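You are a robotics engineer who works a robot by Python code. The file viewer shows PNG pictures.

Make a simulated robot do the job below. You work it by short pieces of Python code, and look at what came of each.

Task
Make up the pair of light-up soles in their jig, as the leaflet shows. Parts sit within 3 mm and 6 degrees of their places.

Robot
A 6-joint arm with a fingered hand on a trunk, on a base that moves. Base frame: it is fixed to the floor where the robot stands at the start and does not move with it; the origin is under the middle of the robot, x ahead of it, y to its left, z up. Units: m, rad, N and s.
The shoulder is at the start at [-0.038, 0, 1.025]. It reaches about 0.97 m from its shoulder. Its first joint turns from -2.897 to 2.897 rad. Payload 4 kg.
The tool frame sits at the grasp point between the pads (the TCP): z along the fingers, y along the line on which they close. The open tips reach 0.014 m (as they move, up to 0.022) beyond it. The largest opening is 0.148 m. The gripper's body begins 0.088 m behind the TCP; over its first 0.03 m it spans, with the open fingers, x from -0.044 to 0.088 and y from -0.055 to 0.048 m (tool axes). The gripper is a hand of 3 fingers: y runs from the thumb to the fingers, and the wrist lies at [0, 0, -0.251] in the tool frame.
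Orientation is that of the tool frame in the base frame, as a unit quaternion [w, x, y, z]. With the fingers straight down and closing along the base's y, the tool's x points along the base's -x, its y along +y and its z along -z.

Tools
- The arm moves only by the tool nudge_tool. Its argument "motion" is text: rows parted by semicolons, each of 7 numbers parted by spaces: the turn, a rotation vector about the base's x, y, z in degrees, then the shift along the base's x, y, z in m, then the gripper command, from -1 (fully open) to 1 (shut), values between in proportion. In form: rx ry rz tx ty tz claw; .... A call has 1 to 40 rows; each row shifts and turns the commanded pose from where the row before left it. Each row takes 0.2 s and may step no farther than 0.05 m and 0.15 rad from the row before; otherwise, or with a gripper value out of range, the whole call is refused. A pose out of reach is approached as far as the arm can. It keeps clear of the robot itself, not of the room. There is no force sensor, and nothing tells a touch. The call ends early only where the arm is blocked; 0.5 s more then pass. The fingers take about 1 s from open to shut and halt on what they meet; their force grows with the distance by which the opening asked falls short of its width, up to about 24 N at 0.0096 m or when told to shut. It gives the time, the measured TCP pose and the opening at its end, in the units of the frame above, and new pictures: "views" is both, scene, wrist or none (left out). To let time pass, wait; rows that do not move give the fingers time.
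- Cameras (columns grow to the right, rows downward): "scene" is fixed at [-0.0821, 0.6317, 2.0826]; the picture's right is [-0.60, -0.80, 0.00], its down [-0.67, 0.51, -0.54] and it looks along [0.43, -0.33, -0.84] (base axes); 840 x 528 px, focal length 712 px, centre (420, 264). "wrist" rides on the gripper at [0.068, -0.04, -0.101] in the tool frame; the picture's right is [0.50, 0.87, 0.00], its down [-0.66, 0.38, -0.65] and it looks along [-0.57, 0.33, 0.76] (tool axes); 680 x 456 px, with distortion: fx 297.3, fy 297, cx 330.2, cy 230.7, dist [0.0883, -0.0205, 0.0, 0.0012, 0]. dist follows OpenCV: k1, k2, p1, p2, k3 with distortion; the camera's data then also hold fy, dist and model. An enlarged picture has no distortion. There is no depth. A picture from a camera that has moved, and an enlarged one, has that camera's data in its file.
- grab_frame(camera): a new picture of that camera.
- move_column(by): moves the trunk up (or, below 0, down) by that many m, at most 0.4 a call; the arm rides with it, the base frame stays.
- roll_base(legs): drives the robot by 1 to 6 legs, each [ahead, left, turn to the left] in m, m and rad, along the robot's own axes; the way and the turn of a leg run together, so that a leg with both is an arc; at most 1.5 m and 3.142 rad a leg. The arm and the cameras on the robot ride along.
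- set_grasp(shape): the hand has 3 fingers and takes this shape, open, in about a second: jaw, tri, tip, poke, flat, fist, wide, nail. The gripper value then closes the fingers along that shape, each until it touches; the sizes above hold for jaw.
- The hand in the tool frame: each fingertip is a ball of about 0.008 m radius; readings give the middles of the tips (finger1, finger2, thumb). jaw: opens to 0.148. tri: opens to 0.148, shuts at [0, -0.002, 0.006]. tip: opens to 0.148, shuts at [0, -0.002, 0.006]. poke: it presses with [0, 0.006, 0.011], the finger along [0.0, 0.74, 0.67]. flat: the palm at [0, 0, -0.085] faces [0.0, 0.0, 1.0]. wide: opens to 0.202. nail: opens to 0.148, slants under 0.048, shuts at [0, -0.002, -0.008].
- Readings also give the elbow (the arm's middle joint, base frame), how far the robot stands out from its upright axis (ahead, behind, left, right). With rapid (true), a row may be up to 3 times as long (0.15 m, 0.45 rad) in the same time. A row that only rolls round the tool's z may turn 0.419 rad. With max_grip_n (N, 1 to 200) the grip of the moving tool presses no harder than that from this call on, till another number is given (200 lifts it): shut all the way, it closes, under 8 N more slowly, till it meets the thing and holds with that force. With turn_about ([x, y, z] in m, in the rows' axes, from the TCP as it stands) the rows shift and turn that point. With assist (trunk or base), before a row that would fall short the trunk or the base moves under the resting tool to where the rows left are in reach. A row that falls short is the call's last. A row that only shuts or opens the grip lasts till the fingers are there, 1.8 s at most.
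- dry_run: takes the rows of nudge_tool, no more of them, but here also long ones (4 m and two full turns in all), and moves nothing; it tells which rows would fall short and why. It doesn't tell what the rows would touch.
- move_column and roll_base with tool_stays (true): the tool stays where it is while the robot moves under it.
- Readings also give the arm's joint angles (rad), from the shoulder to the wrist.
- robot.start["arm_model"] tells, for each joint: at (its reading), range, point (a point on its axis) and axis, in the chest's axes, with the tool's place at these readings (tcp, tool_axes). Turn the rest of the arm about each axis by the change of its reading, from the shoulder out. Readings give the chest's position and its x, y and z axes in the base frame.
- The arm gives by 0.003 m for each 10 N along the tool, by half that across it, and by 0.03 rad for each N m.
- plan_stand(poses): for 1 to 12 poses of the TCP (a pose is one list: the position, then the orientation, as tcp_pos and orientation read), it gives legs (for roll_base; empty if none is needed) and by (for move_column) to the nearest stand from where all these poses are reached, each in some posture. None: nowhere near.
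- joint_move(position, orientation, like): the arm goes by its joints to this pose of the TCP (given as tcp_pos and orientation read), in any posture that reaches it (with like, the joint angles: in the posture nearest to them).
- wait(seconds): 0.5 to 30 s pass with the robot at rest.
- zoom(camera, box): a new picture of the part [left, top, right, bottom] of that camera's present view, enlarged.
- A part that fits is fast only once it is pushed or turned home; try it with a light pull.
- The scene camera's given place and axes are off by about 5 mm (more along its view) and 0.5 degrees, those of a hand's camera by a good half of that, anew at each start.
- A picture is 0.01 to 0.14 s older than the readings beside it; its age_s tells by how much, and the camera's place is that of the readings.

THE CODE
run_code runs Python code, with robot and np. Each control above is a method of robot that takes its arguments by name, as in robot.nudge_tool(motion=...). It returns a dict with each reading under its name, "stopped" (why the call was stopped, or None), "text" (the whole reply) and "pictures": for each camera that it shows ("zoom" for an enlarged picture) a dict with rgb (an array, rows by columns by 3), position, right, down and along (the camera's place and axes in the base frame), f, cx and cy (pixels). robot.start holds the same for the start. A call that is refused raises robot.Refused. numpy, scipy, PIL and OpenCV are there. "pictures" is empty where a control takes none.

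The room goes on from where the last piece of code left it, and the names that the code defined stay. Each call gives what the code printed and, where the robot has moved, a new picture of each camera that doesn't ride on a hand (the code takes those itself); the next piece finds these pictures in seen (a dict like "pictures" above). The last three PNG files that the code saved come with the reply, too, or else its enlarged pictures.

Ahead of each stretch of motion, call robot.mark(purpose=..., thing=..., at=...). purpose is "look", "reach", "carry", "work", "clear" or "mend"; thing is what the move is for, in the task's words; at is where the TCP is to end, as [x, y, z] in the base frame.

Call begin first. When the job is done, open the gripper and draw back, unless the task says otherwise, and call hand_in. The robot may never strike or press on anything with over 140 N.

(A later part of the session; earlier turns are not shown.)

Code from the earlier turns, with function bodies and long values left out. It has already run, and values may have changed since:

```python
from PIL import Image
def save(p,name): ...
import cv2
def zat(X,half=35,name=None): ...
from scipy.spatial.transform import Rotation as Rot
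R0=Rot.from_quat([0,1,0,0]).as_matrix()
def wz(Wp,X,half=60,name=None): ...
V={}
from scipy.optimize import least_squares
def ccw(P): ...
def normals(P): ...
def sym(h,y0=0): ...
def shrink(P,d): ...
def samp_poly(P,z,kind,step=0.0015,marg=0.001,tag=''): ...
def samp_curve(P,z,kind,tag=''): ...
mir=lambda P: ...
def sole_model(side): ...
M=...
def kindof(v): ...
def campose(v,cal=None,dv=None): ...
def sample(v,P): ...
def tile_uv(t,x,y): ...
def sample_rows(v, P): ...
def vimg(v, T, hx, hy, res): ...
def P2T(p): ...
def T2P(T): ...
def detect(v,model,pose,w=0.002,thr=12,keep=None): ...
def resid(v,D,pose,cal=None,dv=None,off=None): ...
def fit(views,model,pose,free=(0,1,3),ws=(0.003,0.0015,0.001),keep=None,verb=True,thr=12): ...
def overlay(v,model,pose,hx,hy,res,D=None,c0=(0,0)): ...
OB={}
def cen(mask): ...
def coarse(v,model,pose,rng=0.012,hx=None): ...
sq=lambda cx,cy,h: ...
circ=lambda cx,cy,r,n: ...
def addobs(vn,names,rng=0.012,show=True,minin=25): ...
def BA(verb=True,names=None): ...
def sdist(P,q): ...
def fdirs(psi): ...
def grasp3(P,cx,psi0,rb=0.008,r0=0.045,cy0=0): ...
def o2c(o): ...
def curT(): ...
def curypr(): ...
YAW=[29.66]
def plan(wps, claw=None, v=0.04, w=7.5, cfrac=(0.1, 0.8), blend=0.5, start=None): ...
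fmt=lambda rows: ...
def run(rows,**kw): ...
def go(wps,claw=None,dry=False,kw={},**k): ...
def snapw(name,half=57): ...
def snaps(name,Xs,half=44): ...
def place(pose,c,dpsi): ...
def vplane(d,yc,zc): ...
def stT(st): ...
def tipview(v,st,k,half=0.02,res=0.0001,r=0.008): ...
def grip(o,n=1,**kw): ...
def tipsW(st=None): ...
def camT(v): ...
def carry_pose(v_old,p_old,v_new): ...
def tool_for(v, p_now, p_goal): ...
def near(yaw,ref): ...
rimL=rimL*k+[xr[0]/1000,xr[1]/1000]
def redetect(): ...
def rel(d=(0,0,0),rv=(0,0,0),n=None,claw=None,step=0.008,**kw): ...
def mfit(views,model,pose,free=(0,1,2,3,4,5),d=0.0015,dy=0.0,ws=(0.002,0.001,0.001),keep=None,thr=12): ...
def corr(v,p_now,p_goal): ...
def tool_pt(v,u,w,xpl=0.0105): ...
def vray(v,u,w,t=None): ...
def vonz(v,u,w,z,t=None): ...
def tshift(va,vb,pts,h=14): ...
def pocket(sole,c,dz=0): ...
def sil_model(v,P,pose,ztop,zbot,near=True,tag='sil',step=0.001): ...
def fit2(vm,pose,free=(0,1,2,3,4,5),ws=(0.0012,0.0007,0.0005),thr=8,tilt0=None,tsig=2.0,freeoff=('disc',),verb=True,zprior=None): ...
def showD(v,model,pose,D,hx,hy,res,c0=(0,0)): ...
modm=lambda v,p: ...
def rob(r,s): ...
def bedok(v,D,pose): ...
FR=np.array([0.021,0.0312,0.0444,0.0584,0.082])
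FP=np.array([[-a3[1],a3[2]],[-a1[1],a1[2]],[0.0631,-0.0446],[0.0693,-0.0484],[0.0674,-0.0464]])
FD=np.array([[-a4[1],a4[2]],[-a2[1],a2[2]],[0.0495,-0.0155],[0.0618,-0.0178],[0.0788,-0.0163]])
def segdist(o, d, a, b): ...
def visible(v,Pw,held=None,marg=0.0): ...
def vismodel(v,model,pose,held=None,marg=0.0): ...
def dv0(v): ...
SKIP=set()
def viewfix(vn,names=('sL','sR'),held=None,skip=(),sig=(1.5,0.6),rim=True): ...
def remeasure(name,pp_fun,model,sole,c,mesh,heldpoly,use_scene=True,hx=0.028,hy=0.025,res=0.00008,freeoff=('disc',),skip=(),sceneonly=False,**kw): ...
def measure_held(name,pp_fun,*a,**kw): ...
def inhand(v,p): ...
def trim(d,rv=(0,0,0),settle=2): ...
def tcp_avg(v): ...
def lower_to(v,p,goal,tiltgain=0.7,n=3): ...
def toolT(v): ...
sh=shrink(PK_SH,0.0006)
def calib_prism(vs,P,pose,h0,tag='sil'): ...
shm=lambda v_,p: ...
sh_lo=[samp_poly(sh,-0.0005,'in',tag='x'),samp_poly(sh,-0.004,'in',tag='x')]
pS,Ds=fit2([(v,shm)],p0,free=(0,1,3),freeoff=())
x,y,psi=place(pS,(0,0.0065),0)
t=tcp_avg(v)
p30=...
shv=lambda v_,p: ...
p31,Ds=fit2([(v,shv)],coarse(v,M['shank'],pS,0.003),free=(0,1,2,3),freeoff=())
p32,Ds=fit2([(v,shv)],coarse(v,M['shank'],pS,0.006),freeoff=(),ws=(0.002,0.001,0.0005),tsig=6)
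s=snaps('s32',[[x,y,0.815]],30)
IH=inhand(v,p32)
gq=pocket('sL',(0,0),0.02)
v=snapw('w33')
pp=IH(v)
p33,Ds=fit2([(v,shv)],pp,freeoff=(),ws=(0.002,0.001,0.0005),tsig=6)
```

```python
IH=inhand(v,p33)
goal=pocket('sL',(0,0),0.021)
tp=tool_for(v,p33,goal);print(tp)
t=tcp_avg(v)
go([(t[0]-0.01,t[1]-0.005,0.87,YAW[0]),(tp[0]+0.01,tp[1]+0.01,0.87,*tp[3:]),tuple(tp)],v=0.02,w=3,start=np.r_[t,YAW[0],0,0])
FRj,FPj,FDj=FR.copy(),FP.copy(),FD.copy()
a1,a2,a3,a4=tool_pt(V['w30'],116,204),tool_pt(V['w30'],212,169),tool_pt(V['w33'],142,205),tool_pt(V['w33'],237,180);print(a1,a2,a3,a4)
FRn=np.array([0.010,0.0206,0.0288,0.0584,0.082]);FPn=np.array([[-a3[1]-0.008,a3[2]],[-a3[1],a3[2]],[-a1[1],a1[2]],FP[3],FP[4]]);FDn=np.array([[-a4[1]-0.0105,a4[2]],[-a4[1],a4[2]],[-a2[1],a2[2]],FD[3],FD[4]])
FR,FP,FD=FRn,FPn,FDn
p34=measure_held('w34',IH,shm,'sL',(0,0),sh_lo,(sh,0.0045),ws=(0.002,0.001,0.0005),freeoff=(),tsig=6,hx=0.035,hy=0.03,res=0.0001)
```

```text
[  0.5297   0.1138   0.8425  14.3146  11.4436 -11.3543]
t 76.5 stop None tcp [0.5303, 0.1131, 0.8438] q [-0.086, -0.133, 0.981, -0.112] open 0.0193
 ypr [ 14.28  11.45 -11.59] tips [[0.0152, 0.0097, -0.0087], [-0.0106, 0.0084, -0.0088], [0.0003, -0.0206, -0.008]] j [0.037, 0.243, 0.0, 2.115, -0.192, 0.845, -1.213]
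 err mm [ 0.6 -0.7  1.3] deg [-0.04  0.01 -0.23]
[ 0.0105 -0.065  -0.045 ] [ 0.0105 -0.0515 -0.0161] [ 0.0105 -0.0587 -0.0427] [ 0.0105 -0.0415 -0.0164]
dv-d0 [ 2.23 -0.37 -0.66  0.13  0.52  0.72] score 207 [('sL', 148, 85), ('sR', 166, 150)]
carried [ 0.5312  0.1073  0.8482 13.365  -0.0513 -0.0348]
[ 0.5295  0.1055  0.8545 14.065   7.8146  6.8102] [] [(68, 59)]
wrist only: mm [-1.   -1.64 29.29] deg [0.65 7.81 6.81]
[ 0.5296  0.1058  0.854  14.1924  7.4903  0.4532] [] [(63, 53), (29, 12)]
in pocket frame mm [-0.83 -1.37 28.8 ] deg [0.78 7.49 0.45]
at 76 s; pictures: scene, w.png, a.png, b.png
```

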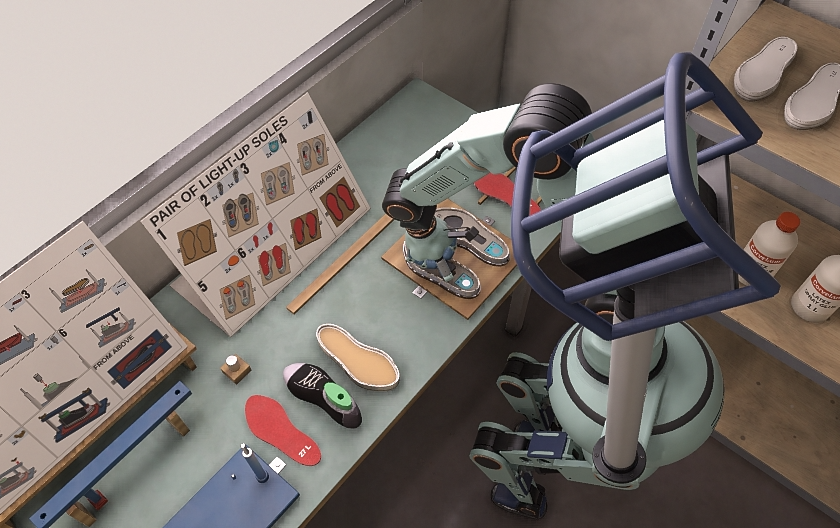

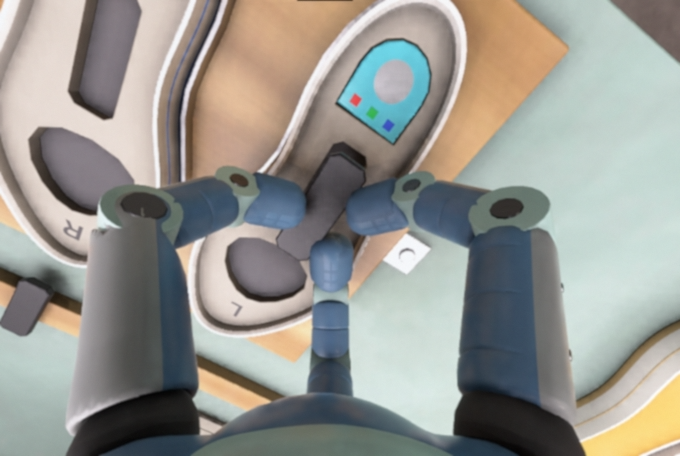

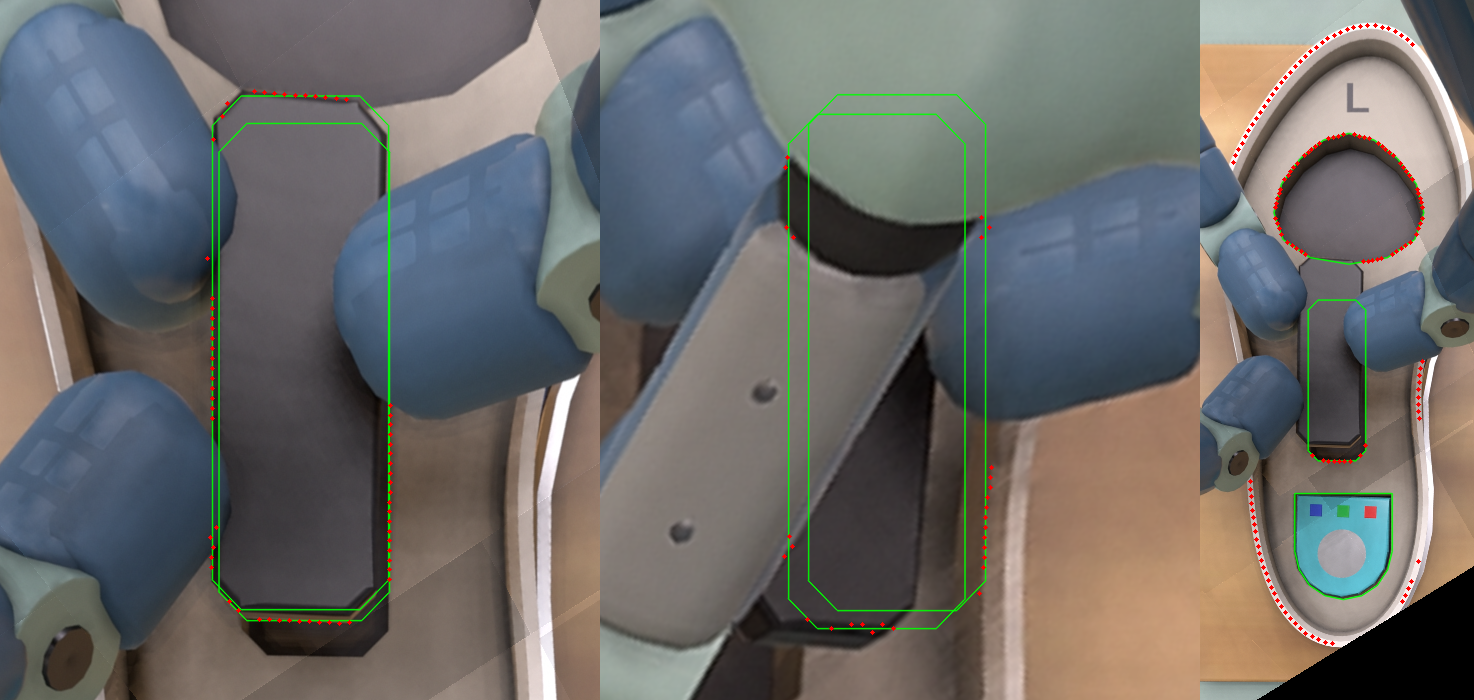

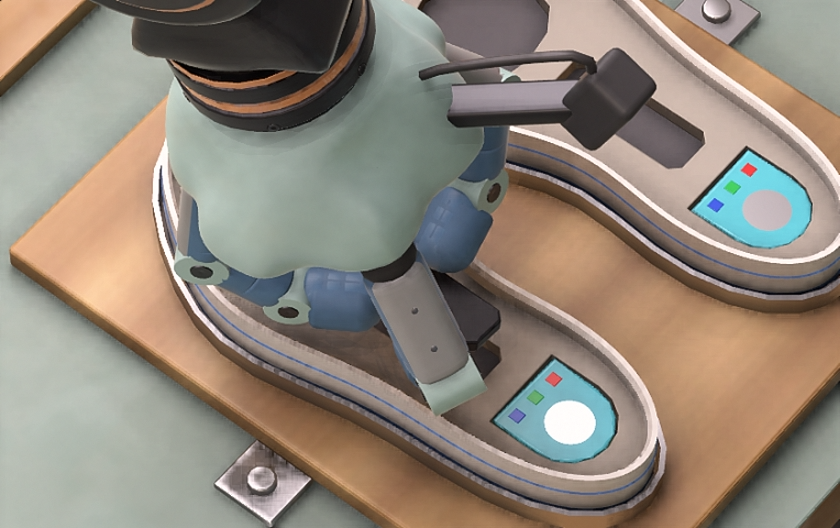

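```python
v=V['w34'];s=V['s34']
tw=wz(v['full'],p34[:3],70);tw2=zat([0.512,0.103,0.846],16)
def gridpx(rgb,k=1,step=50):
    im=cv2.resize(rgb,None,fx=k,fy=k,interpolation=cv2.INTER_CUBIC);return im
Image.fromarray(gridpx((255*(tw['rgb']/255)**0.6).astype(np.uint8),2)).save('a.png');Image.fromarray((255*(tw2['rgb']/255)**0.6).astype(np.uint8)).save('b.png')
s['tiles'].append(tw2);s['tiles'].append(zat([0.55,0.0,0.82]))
for n in('sL','sR'): print(fit([s],M[OB[n]['m']]+M['rim'+n[-1]],OB[n]['pose'],ws=(0.002,0.001))[0]-OB[n]['pose'])
```

```text
[ 0.5298  0.1074  0.8252 13.3358  0.      0.    ] [(181, 167, 0.07)]
[-0.0003  0.0001  0.     -0.0748  0.      0.    ]
[ 0.555   0.0024  0.8252 13.2019  0.      0.    ] [(310, 296, 0.07)]
[-0.0001 -0.0002  0.      0.0479  0.      0.    ]
at 76 s; pictures: a.png, b.png
```

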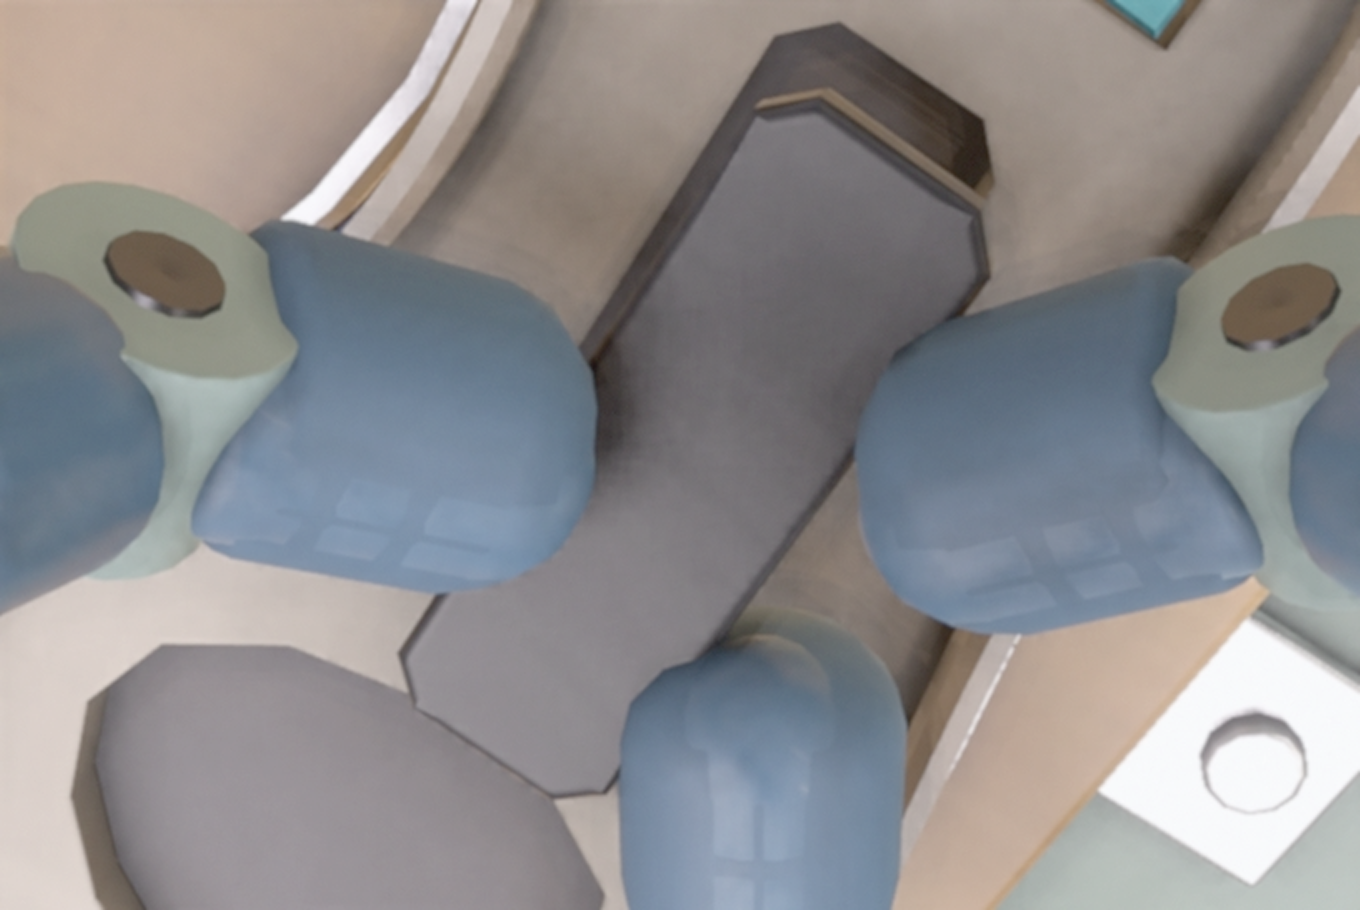

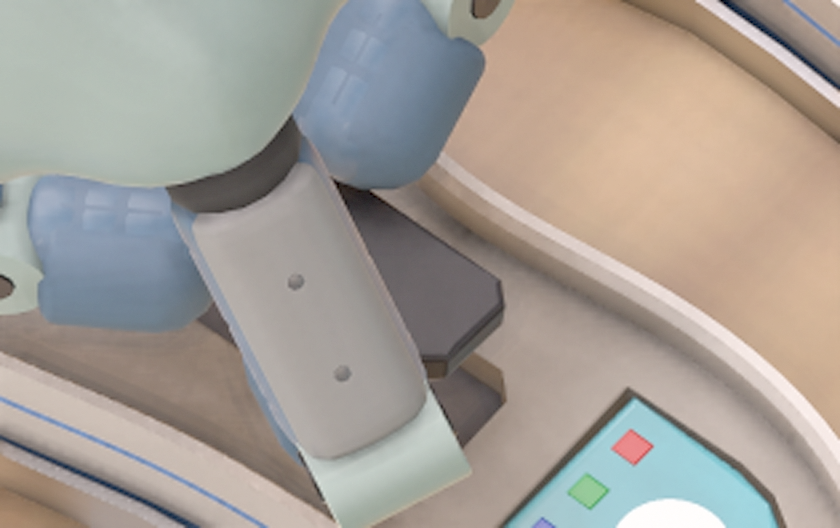

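```python
for n in('sL','sR'): OB[n]['pose']=fit([s],M[OB[n]['m']]+M['rim'+n[-1]],OB[n]['pose'],ws=(0.002,0.001),verb=False)[0]
viewfix('w34',held=(sh,p34,0.0045))
print(sh*1000)
def pnp(obs,pose):
    def f(x):
        T=P2T(np.r_[x[:3]/1000,x[3:]]);r=[]
        for v_,t_,k,pts in obs:
            pos,Rc=campose(v_)
            for X,(u,w) in pts:
                c=((T@np.r_[X,1])[:3]-pos)@Rc;r+=[((u/k-t_['cx'])/t_['f']-c[0]/c[2])*c[2]*1000,((w/k-t_['cy'])/t_['f']-c[1]/c[2])*c[2]*1000]
        return r
    s_=least_squares(f,np.r_[np.array(pose[:3])*1000,pose[3:]]);print(s_.fun.round(2));return np.r_[s_.x[:3]/1000,s_.x[3:]]
xa=sh[:,0].max();ya=sh[:,1].max();xb=np.sort(sh[:,0])[-3];yb=np.sort(sh[:,1])[-3];zt=-0.0005
ow=[((xb,-ya,zt),(400,654)),((xa,-yb,zt),(414,706)),((xa,yb,zt),(553,797)),((xb,ya,zt),(607,793)),((-xb,ya,zt),(989,276)),((-xa,yb,zt),(978,209)),((-xa,-yb,zt),(823,98)),((-xb,-ya,zt),(757,109)),((-xa,-yb,-0.004),(829,88))]
os_=[((-xb,-ya,zt),(501,279)),((-xa,-yb,zt),(504,311)),((-xa,yb,zt),(447,362)),((-xa,yb,-0.004),(447,376))]
for obs in([(v,tw,2,ow)],[(v,tw,2,ow),(s,tw2,1,os_)]):
    pq=pnp(obs,IH(v));e=np.linalg.inv(P2T(pocket('sL',(0,0))))@P2T(pq);print((e[:3,3]*1000).round(2),T2P(e)[3:].round(2))
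Image.fromarray(np.hstack([overlay(v_,sh_lo,pq,0.035,0.03,0.0001) for v_ in(v,s)])).save('a.png')
```

```text
dv-d0 [ 1.34  0.14 -0.03 -0.11  0.56  0.95] score 225 [('sL', 149, 107), ('sR', 167, 134)]
[[ 25.804    5.9618]
 [ 22.8292   8.8477]
 [-22.8292   8.8477]
 [-25.804    5.9618]
 [-25.804   -5.9618]
 [-22.8292  -8.8477]
 [ 22.8292  -8.8477]
 [ 25.804   -5.9618]]
[ 0.    0.08  0.02 -0.01  0.02 -0.12 -0.04  0.1  -0.    0.04 -0.12 -0.03
  0.06  0.09  0.02 -0.04  0.04 -0.11]
[ 0.71 -0.41 21.98] [-0.86 -0.84  5.82]
[ 0.03  0.08  0.02  0.01  0.   -0.13 -0.06  0.06 -0.04 -0.1  -0.15 -0.14
  0.14  0.06  0.14 -0.07  0.07 -0.07 -0.08 -0.37 -0.24  0.46 -0.14  0.01
  0.19 -0.31]
[ 0.54 -0.5  22.85] [-0.72  0.46  5.87]
at 76 s; pictures: a.png
```

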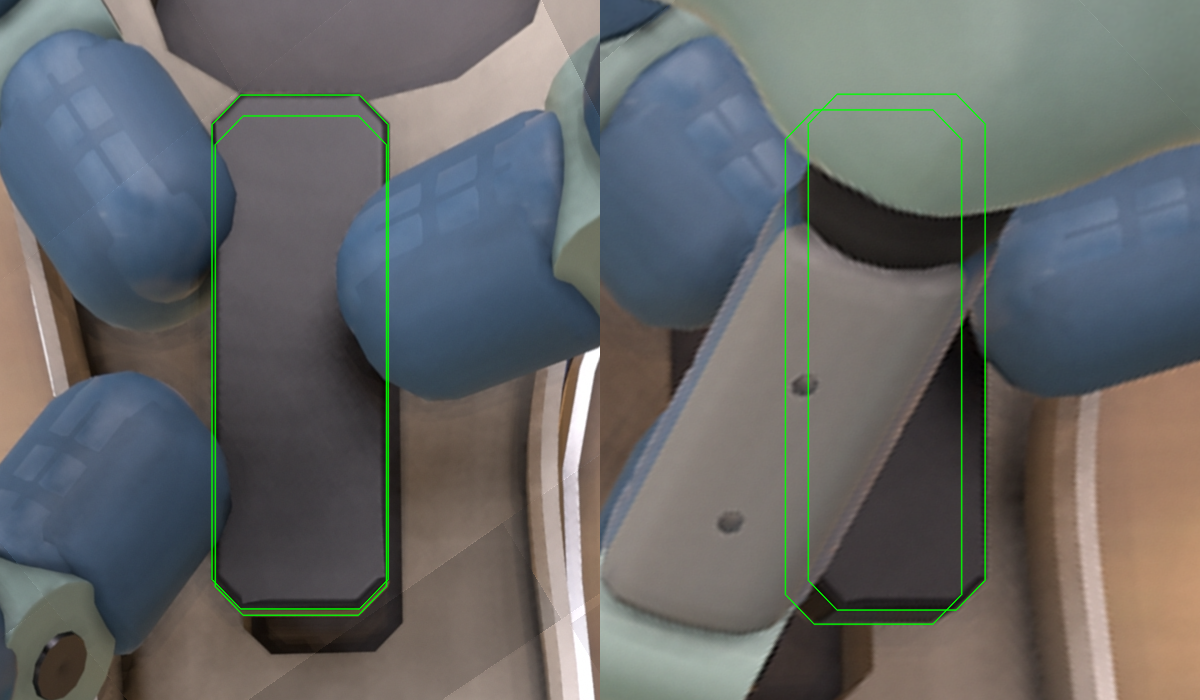

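```python
def finger_pts(v,Tt):
    out=[]
    for tip in v['st']['fingertips']:
        tip=np.array(tip);r=np.hypot(*tip[:2]);u=tip[:2]/r
        dip=np.r_[u*np.interp(r,FR,FD[:,0]),np.interp(r,FR,FD[:,1])]
        out.append(np.array([(Tt@np.r_[tip+(dip-tip)*a,1])[:3] for a in np.linspace(0,1,6)]))
    return out
def room(v,p_now,goal,sole,R=0.0098):
    Tt=np.linalg.inv(P2T(OB[sole]['pose']))@P2T(goal)@np.linalg.inv(P2T(p_now))@toolT(v);rim=rimL if sole=='sL' else mir(rimL);res=[]
    for F in finger_pts(v,Tt):
        best=9
        for X in F:
            d=max(0,abs(sdist(rim,X[:2])[0])-0.001);zmin=0.007+np.sqrt(R*R-d*d) if d<R else R
            best=min(best,X[2]-max(zmin,R))
        res.append(round(best*1000,1))
    return res
p34=pq;IH=inhand(v,p34)
g=pocket('sL',(0,0),0.010);g[5]=p34[5]
print(room(v,p34,g,'sL'))
for X in finger_pts(v,np.linalg.inv(P2T(p34))@toolT(v)): print((X[0]*1000).round(1),(X[-1]*1000).round(1))
```

```text
[np.float64(3.0), np.float64(-3.5), np.float64(8.7)]
[-12.4  18.2   4.2] [-29.   31.1  11.5]
[13.1 17.2 -0.2] [29.7 32.  -0.1]
[  4.1 -10.8   9.6] [  6.7 -28.2  23.7]
at 76 s; pictures: none, as the robot has not moved
```

```python
g=pocket('sL',(0,0),0.0143);g[5]=p34[5]
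lower_to(v,p34,g,tiltgain=1.0)
v=snapw('w35');v['dv']=dv0(v);pp=IH(v);tw=wz(v['full'],pp[:3],70);v['tiles'].insert(0,tw)
s=snaps('s35',[pp[:3]],40);tw2=zat([0.512,0.103,0.84],16);s['tiles'].append(tw2)
viewfix('w35',held=(sh,pp,0.0045));p35=IH(v)
def inpocket(p,sole,c):
    e=np.linalg.inv(P2T(pocket(sole,c)))@P2T(p);print('in pocket frame',(e[:3,3]*1000).round(2),T2P(e)[3:].round(2));return e
inpocket(p35,'sL',(0,0))
Image.fromarray((255*(np.hstack([overlay(v_,sh_lo,p35,0.035,0.02,0.00007) for v_ in(v,s)])/255)**0.6).astype(np.uint8)).save('a.png')
```

```text
move mm [-0.68  0.37 -8.54] [ 0.1  -0.45  0.72]
t 77.6 stop None tcp [0.5304, 0.1127, 0.835] q [-0.079, -0.136, 0.981, -0.112] open 0.0193
 ypr [ 14.69  10.69 -11.64] tips [[0.0152, 0.0097, -0.0087], [-0.0106, 0.0084, -0.0088], [0.0003, -0.0206, -0.008]] j [0.031, 0.255, 0.0, 2.129, -0.208, 0.808, -1.201]
dv-d0 [1.12 0.47 1.43 0.18 1.25 0.9 ] score 233 [('sL', 153, 132), ('sR', 152, 131)]
in pocket frame [ 0.33 -0.17 13.91] [-0.19 -0.28  5.86]
at 78 s; pictures: scene, a.png
```

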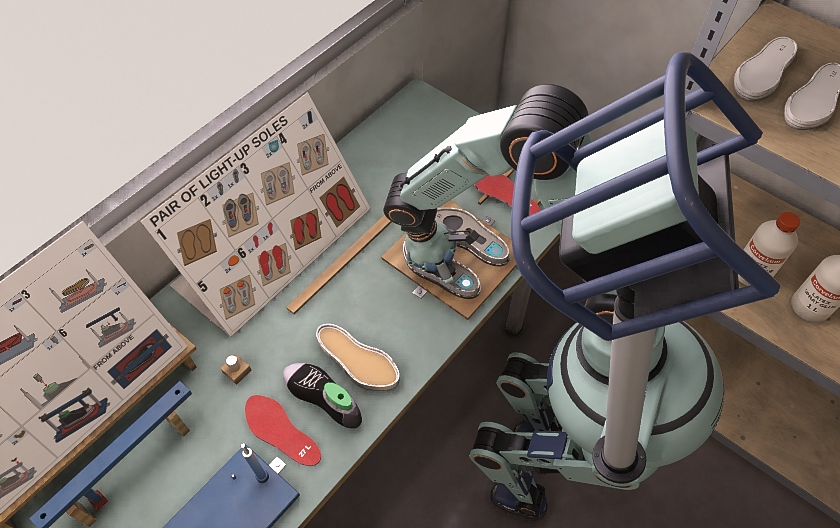

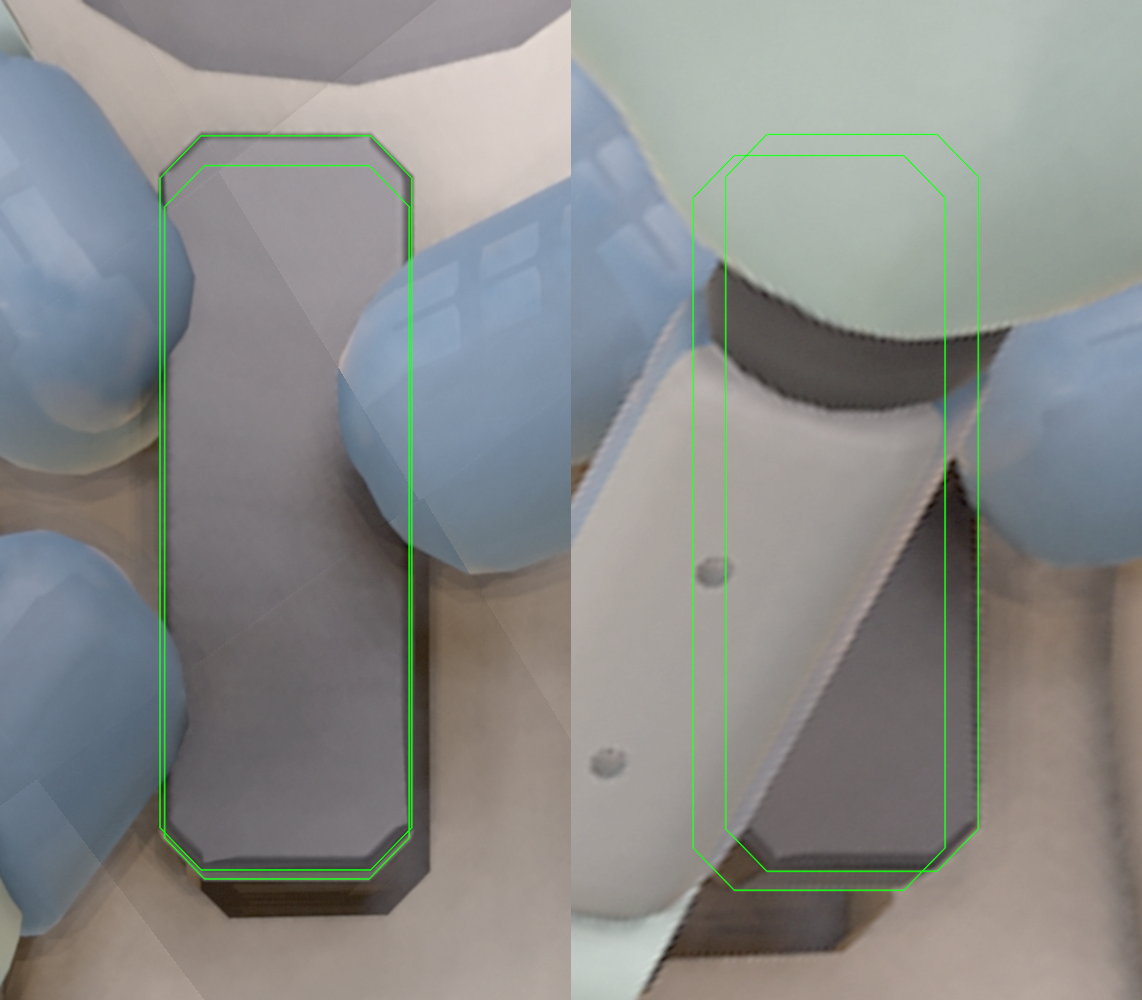

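```python
c=o2c(0.038)
run([np.r_[0,0,0,0,0,0.0002,c],np.r_[0,0,0,0,0,0.002,c],np.r_[0,0,0,0,0,0.004,c],np.r_[0,0,0,0,0,0.0,c]])
g=pocket('sL',(0,0),-0.0007)
v=snapw('w36');v['dv']=dv0(v);s=snaps('s36',[g[:3]],40)
viewfix('w36',skip=('pksh',))
Image.fromarray((255*(np.hstack([overlay(v_,sh_lo[:1],g,0.045,0.035,0.00012) for v_ in(v,s)])/255)**0.7).astype(np.uint8)).save('a.png')
```

```text
t 79.4 stop None tcp [0.5303, 0.1133, 0.8415] q [-0.079, -0.136, 0.981, -0.112] open 0.0396
 ypr [ 14.69  10.69 -11.64] tips [[0.0227, 0.0132, -0.007], [-0.0251, 0.0155, -0.0072], [-0.0001, -0.0273, -0.0081]] j [0.033, 0.241, 0.0, 2.126, -0.204, 0.824, -1.206]
dv-d0 [ 0.87 -1.53  1.27  0.6   0.42  0.25] score 150 [('sL', 144, 91), ('sR', 82, 73)]
at 79 s; pictures: scene, a.png
```

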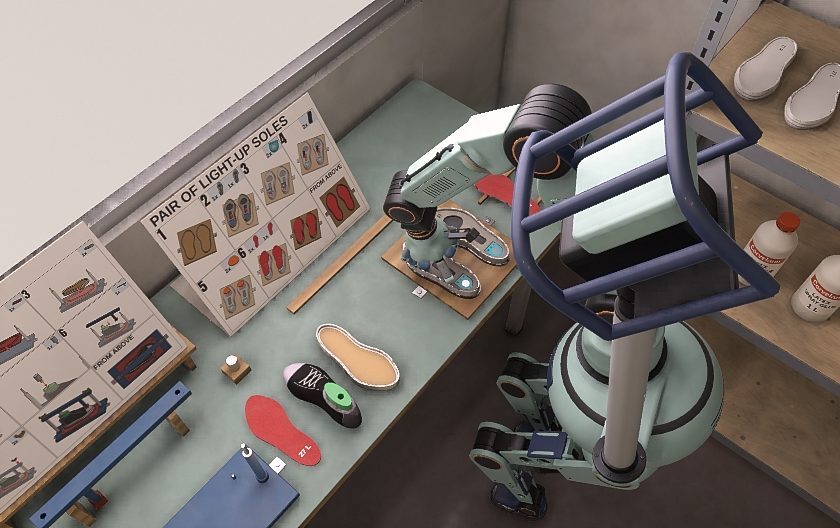

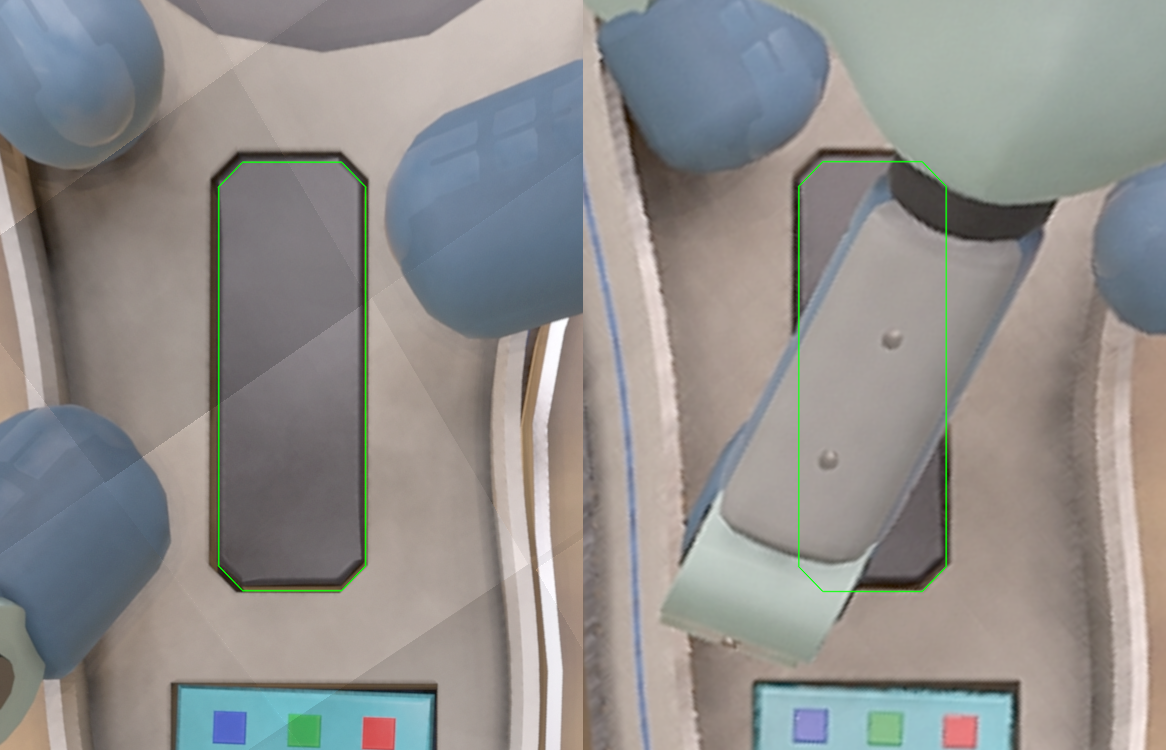

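```python
SKIP.add(('sL','pksh'))
def tool_on(pose,c,dz,dpsi,tilt=(0,0)):
    # tool pose relative to a part: tilt = (pitch, roll) about the part's axes
    T=P2T(pose)@P2T([c[0],c[1],dz,0,tilt[0],tilt[1]])@P2T([0,0,0,dpsi]);return T2P(T)
tp=tool_on(OB['shR']['pose'],(-0.0015,0.0065),0.03,0,(0,-4));print(tp)
robot.mark(purpose='reach',thing='shank',at=[tp[0],tp[1],0.808])
t=tcp_avg(v)
go([(t[0],t[1],0.875,YAW[0],8,-10),(tp[0],tp[1],0.875,*tp[3:]),tuple(tp)],claw=o2c(0.0425),cfrac=(0,0.01),v=0.03,start=np.r_[t,YAW[0],curypr()[1:]])
v=snapw('w37');v['dv']=dv0(v);save(v['full'],'w.png');v['tiles'].insert(0,wz(v['full'],OB['shR']['pose'][:3],56))
pS,Ds=fit2([(v,shv)],coarse(v,M['shank'],OB['shR']['pose'],0.004),free=(0,1,2,3),freeoff=());print(pS-OB['shR']['pose'])
s=snaps('s37',[[0.53,0.11,0.82],[0.555,0.0,0.82]]);save(s['tiles'][0],'b.png')
for n in('sL','sR'): 
    p_=fit([s],M[OB[n]['m']][1:2]+M['rim'+n[-1]],OB[n]['pose'],ws=(0.002,0.001))[0];print(p_-OB[n]['pose']);OB[n]['pose']=p_
Image.fromarray(showD(v,sh_lo,pS,Ds[0][1],0.045,0.04,0.00015)).save('a.png')
```

```text
[ 0.735   0.0376  0.8436  6.6835  0.     -4.    ]
t 82.3 stop None tcp [0.7332, 0.0372, 0.8434] q [0.002, -0.062, 0.997, -0.035] open 0.0411
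 ypr [ 7.12  0.02 -4.02] tips [[0.0249, 0.0143, -0.0077], [-0.0251, 0.0155, -0.0072], [-0.0009, -0.0286, -0.0081]] j [0.394, 0.482, 0.0, 1.653, 0.002, 0.833, -1.567]
 err mm [-1.8 -0.4 -0.2] deg [ 0.43  0.02 -0.02]
[0.7361 0.0314 0.8139 6.4734 0.     0.    ] [] [(115, 91)]
[-0.0011  0.      0.0003 -0.2101  0.      0.    ]
[ 0.53    0.1083  0.8252 13.0145  0.      0.    ] [(250, 250, 0.07)]
[ 0.0001  0.0009  0.     -0.3213  0.      0.    ]
[ 0.555   0.0024  0.8252 13.2001  0.      0.    ] [(228, 228, 0.08)]
[ 0.0001  0.      0.     -0.0018  0.      0.    ]
at 82 s; pictures: scene, w.png, b.png, a.png
```

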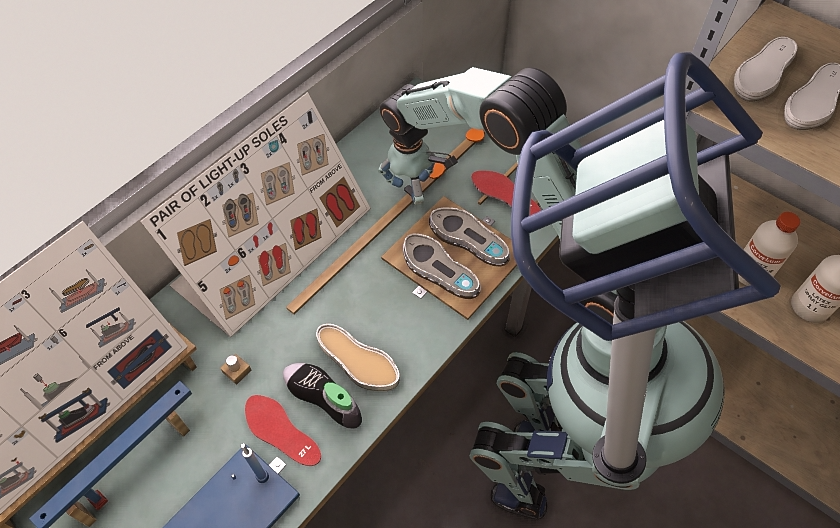

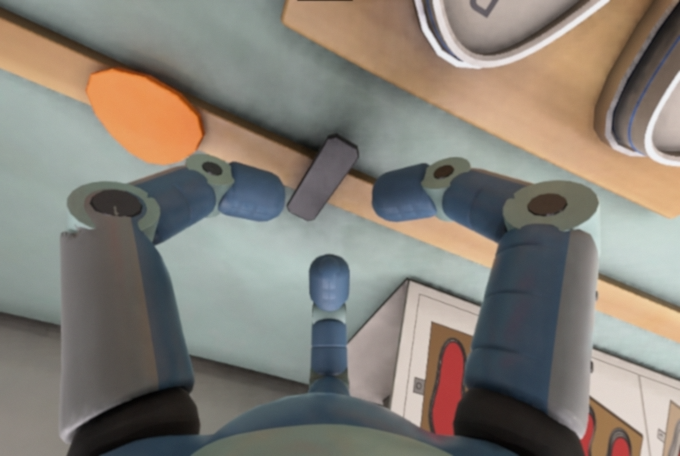

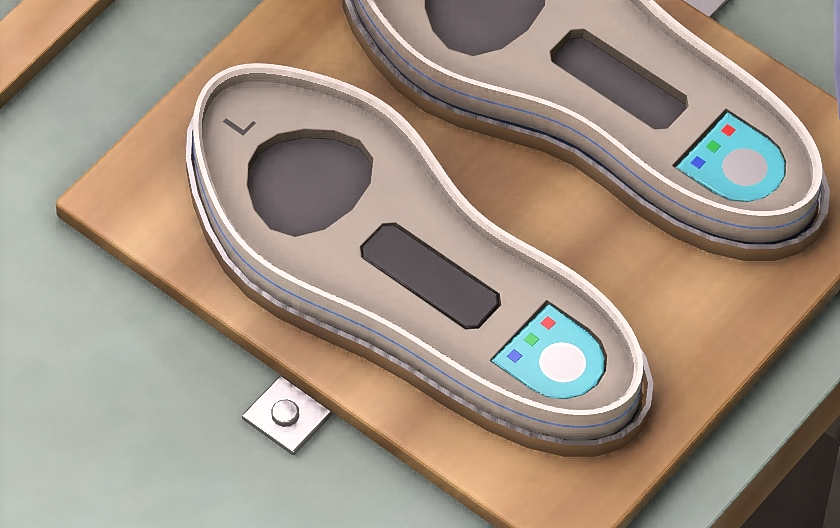

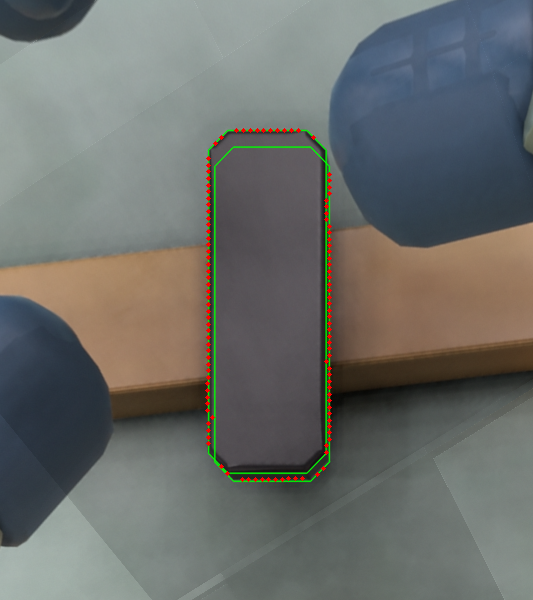

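```python
def rel_to(v,tp,extra=(0,0,0)):
    # rows from the tool pose seen in view v to the pose tp
    Tt=toolT(v);e=Rot.from_matrix(Tt[:3,:3]@R0.T).as_euler('ZYX',degrees=True);e[0]=near(e[0],YAW[0]);return np.r_[Tt[:3,3],e]
tp=tool_on(pS,(-0.0008,0.006),-0.0061,0,(0,-4))
go([tuple(tp)],v=0.009,start=rel_to(v,tp))
v=snapw('w38');v['dv']=dv0(v)
p38,Ds=fit2([(v,shv)],coarse(v,M['shank'],pS,0.003),free=(0,1,2,3),freeoff=());print((np.linalg.inv(P2T(p38))@toolT(v))[:3,3]*1000)
print(tshift(V['w37'],V['w38'],[(212,169),(444,172),(329,315)],10))
```

```text
t 83.7 stop None tcp [0.7362, 0.0374, 0.8098] q [0.001, -0.057, 0.998, -0.035] open 0.0411
 ypr [ 6.53  0.11 -4.01] tips [[0.0249, 0.0143, -0.0077], [-0.0251, 0.0155, -0.0072], [-0.0009, -0.0286, -0.0081]] j [0.389, 0.543, 0.0, 1.656, 0.002, 0.768, -1.553]
 err mm [1.5 0.1 2. ] deg [ 0.06  0.11 -0.01]
[0.7368 0.0308 0.8153 6.4533 0.     0.    ] [] [(115, 97)]
[ 0.268   6.7585 -5.4616]
[(0.0, 0.0), (0.125, 0.0), (0.0, 0.0)]
at 84 s; pictures: scene, 1189_zoom.png, 1190_zoom.png, 1191_zoom.png
```

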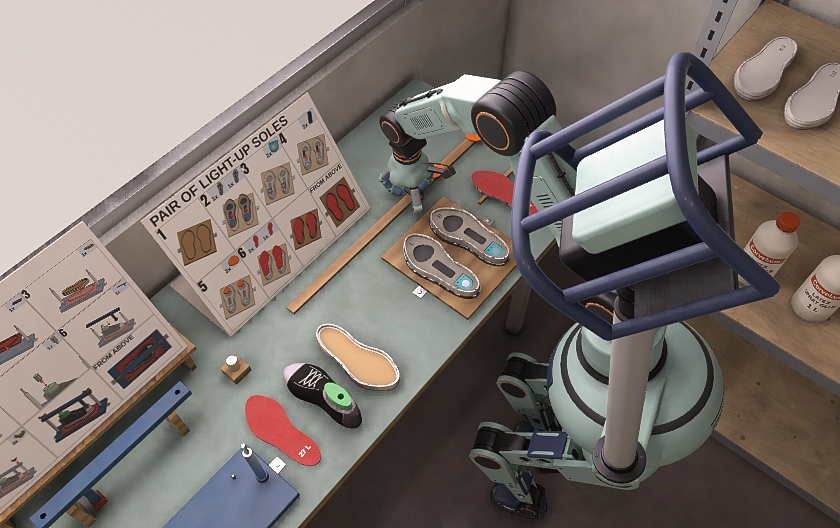

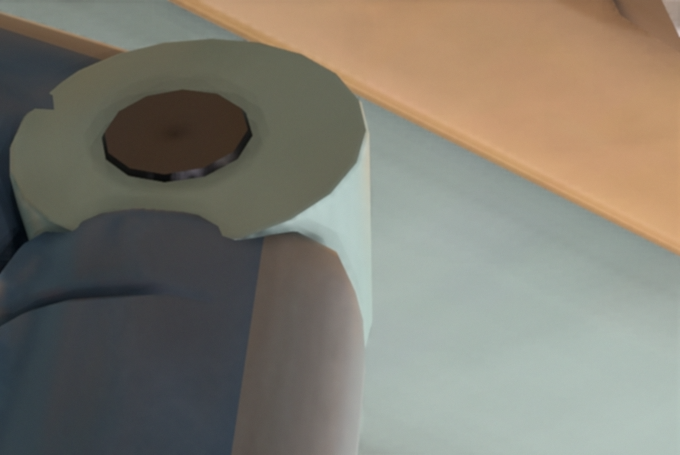

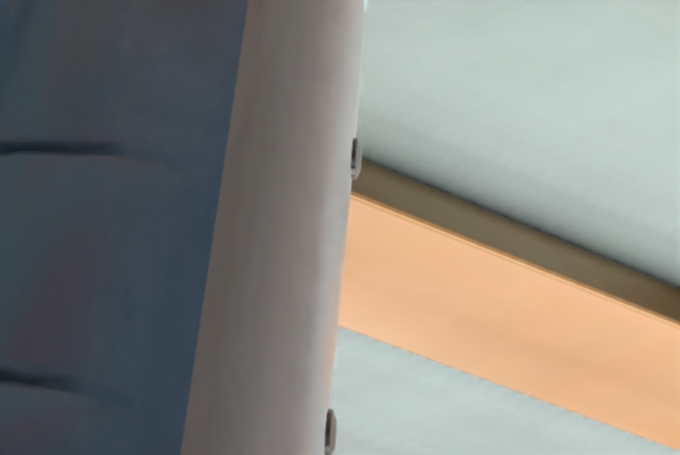

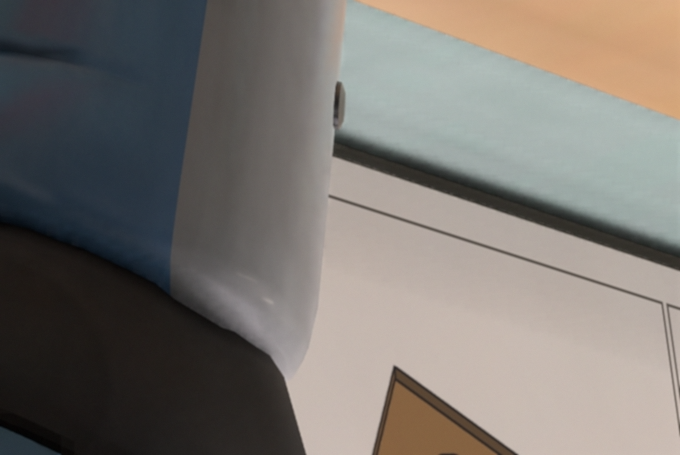

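```python
trim([0,0,-0.0012],settle=0)
grip(0.022,max_grip_n=5)
v=snapw('w39');v['dv']=dv0(v);v['tiles'].insert(0,wz(v['full'],pS[:3],56))
p39,Ds=fit2([(v,shv)],coarse(v,M['shank'],p38,0.005),freeoff=(),ws=(0.002,0.001,0.0005),tsig=6);print(p39-p38)
im1=showD(v,sh_lo,p39,Ds[0][1],0.045,0.04,0.00012)
IH=inhand(v,p39)
gq=pocket('sR',(0,0),0.02)
robot.mark(purpose='carry',thing='shank',at=[gq[0],gq[1]+0.007,0.836])
rel((0,0,0.02),n=3)
v=snapw('w40');v['dv']=dv0(v);save(v['full'],'w.png');pp=IH(v);v['tiles'].insert(0,wz(v['full'],pp[:3],56))
p40,Ds=fit2([(v,shv)],pp,freeoff=(),ws=(0.002,0.001,0.0005),tsig=6);print(p40-pp)
Image.fromarray(np.hstack([im1,showD(v,sh_lo,p40,Ds[0][1],0.045,0.04,0.00012)])).save('a.png')
```

```text
t 84.1 stop None tcp [0.7353, 0.0368, 0.8086] q [0.001, -0.057, 0.998, -0.035] open 0.0411
 ypr [ 6.53  0.11 -4.01] tips [[0.0249, 0.0143, -0.0077], [-0.0251, 0.0155, -0.0072], [-0.0009, -0.0286, -0.0081]] j [0.389, 0.545, 0.0, 1.658, 0.002, 0.766, -1.553]
t 85.4 stop None tcp [0.7366, 0.0395, 0.8078] q [0.001, -0.057, 0.998, -0.036] open 0.0254
 ypr [ 6.53  0.12 -4.12] tips [[0.0174, 0.0095, -0.0074], [-0.018, 0.0103, -0.0084], [-0.0003, -0.0221, -0.0091]] j [0.389, 0.545, 0.0, 1.656, 0.002, 0.766, -1.553]
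[ 0.7356  0.0313  0.8141  7.4604 -2.2516 -0.4681] [] [(80, 74)]
[-0.0012  0.0005 -0.0013  1.0071 -2.2516 -0.4681]
t 86.5 stop None tcp [0.7368, 0.0372, 0.8286] q [0.001, -0.057, 0.998, -0.035] open 0.0209
 ypr [ 6.53  0.11 -4.01] tips [[0.0124, 0.0075, -0.0097], [-0.0126, 0.008, -0.0095], [-0.0004, -0.0191, -0.0078]] j [0.393, 0.513, 0.0, 1.648, 0.002, 0.806, -1.557]
[ 0.7382  0.0295  0.8328  6.9042  1.2433 17.9672] [] [(71, 65)]
[ 0.0022 -0.0007 -0.0025 -0.6177  3.5678 18.3848]
at 86 s; pictures: scene, w.png, a.png
```

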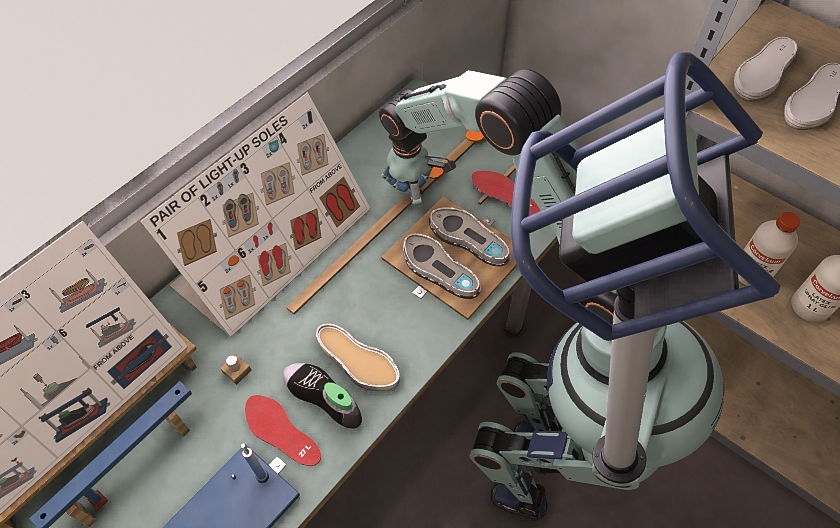

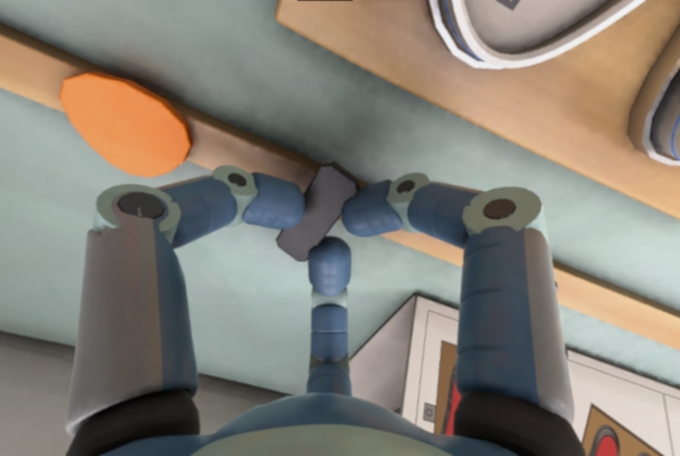

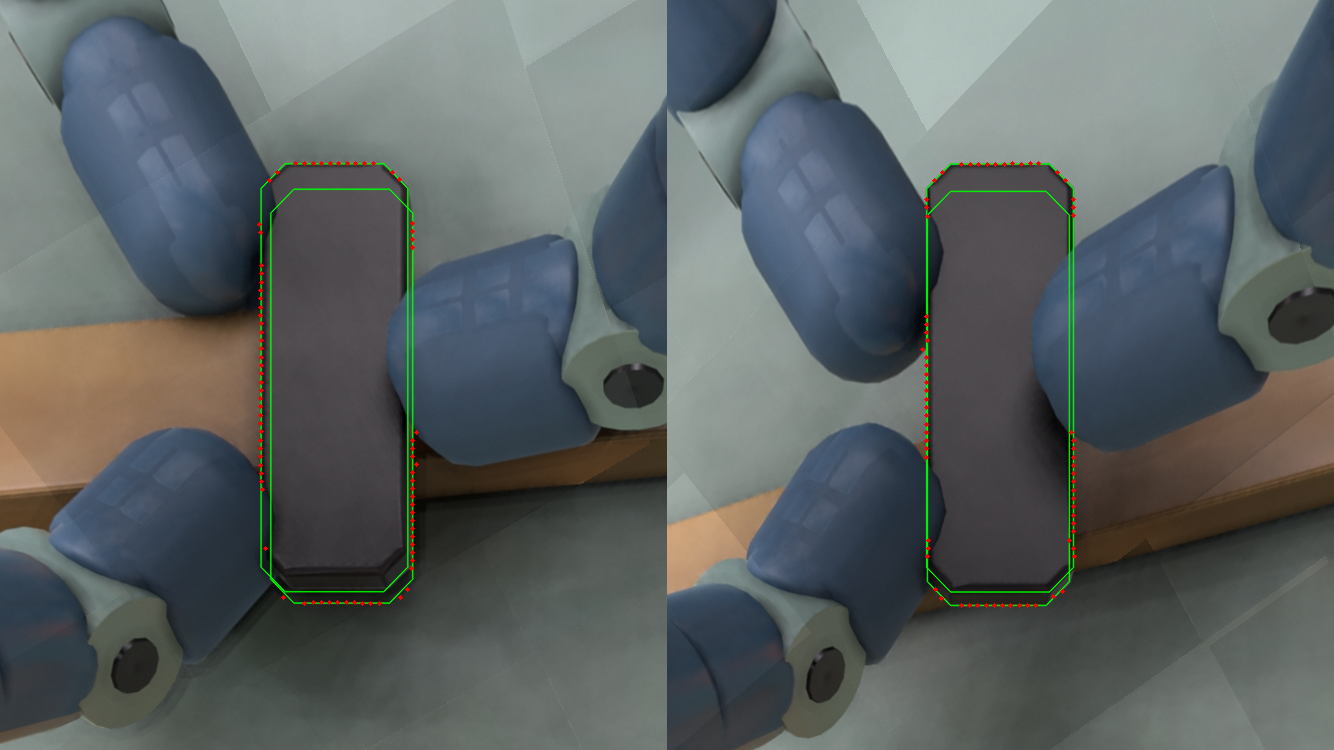

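```python
IH=inhand(v,p40)
goal=pocket('sR',(0,0),0.021);goal[5]=6
tp=tool_for(v,p40,goal);print(tp,room(v,p40,goal,'sR'))
st_=rel_to(v,tp)
go([(st_[0]-0.015,st_[1],0.865,*st_[3:]),(tp[0]+0.01,tp[1],0.865,*tp[3:]),tuple(tp)],v=0.02,w=3,start=st_)
v=snapw('w41');v['dv']=dv0(v);pp=IH(v);tw=wz(v['full'],pp[:3],70);v['tiles'].insert(0,tw)
s=snaps('s41',[pp[:3]],40);tw2=zat(pp[:3]-[0.012,0.003,0],16);s['tiles'].append(tw2)
viewfix('w41',held=(sh,pp,0.0045));p41=IH(v);inpocket(p41,'sR',(0,0))
Image.fromarray(gridpx((255*(tw['rgb']/255)**0.6).astype(np.uint8),2)).save('a.png');Image.fromarray((255*(tw2['rgb']/255)**0.6).astype(np.uint8)).save('b.png')
```

```text
[  0.5531   0.009    0.8404  13.0718  -1.1814 -15.9721] [np.float64(7.5), np.float64(10.6), np.float64(18.1)]
t 89.6 stop None tcp [0.5522, 0.009, 0.8386] q [0.023, -0.107, 0.985, -0.137] open 0.0201
 ypr [ 12.53  -0.92 -15.94] tips [[0.0148, 0.0093, -0.0087], [-0.0142, 0.0094, -0.0082], [-0.0004, -0.0191, -0.0078]] j [0.255, 0.138, 0.0, 2.332, -0.468, 0.532, -1.114]
 err mm [-0.9  0.  -1.8] deg [-0.54  0.27  0.04]
dv-d0 [ 1.52  0.04  1.46 -0.07  0.99  1.33] score 170 [('sL', 119, 109), ('sR', 114, 89)]
in pocket frame [-0.09  0.94 21.39] [-0.49  0.26  6.13]
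at 90 s; pictures: scene, a.png, b.png
```

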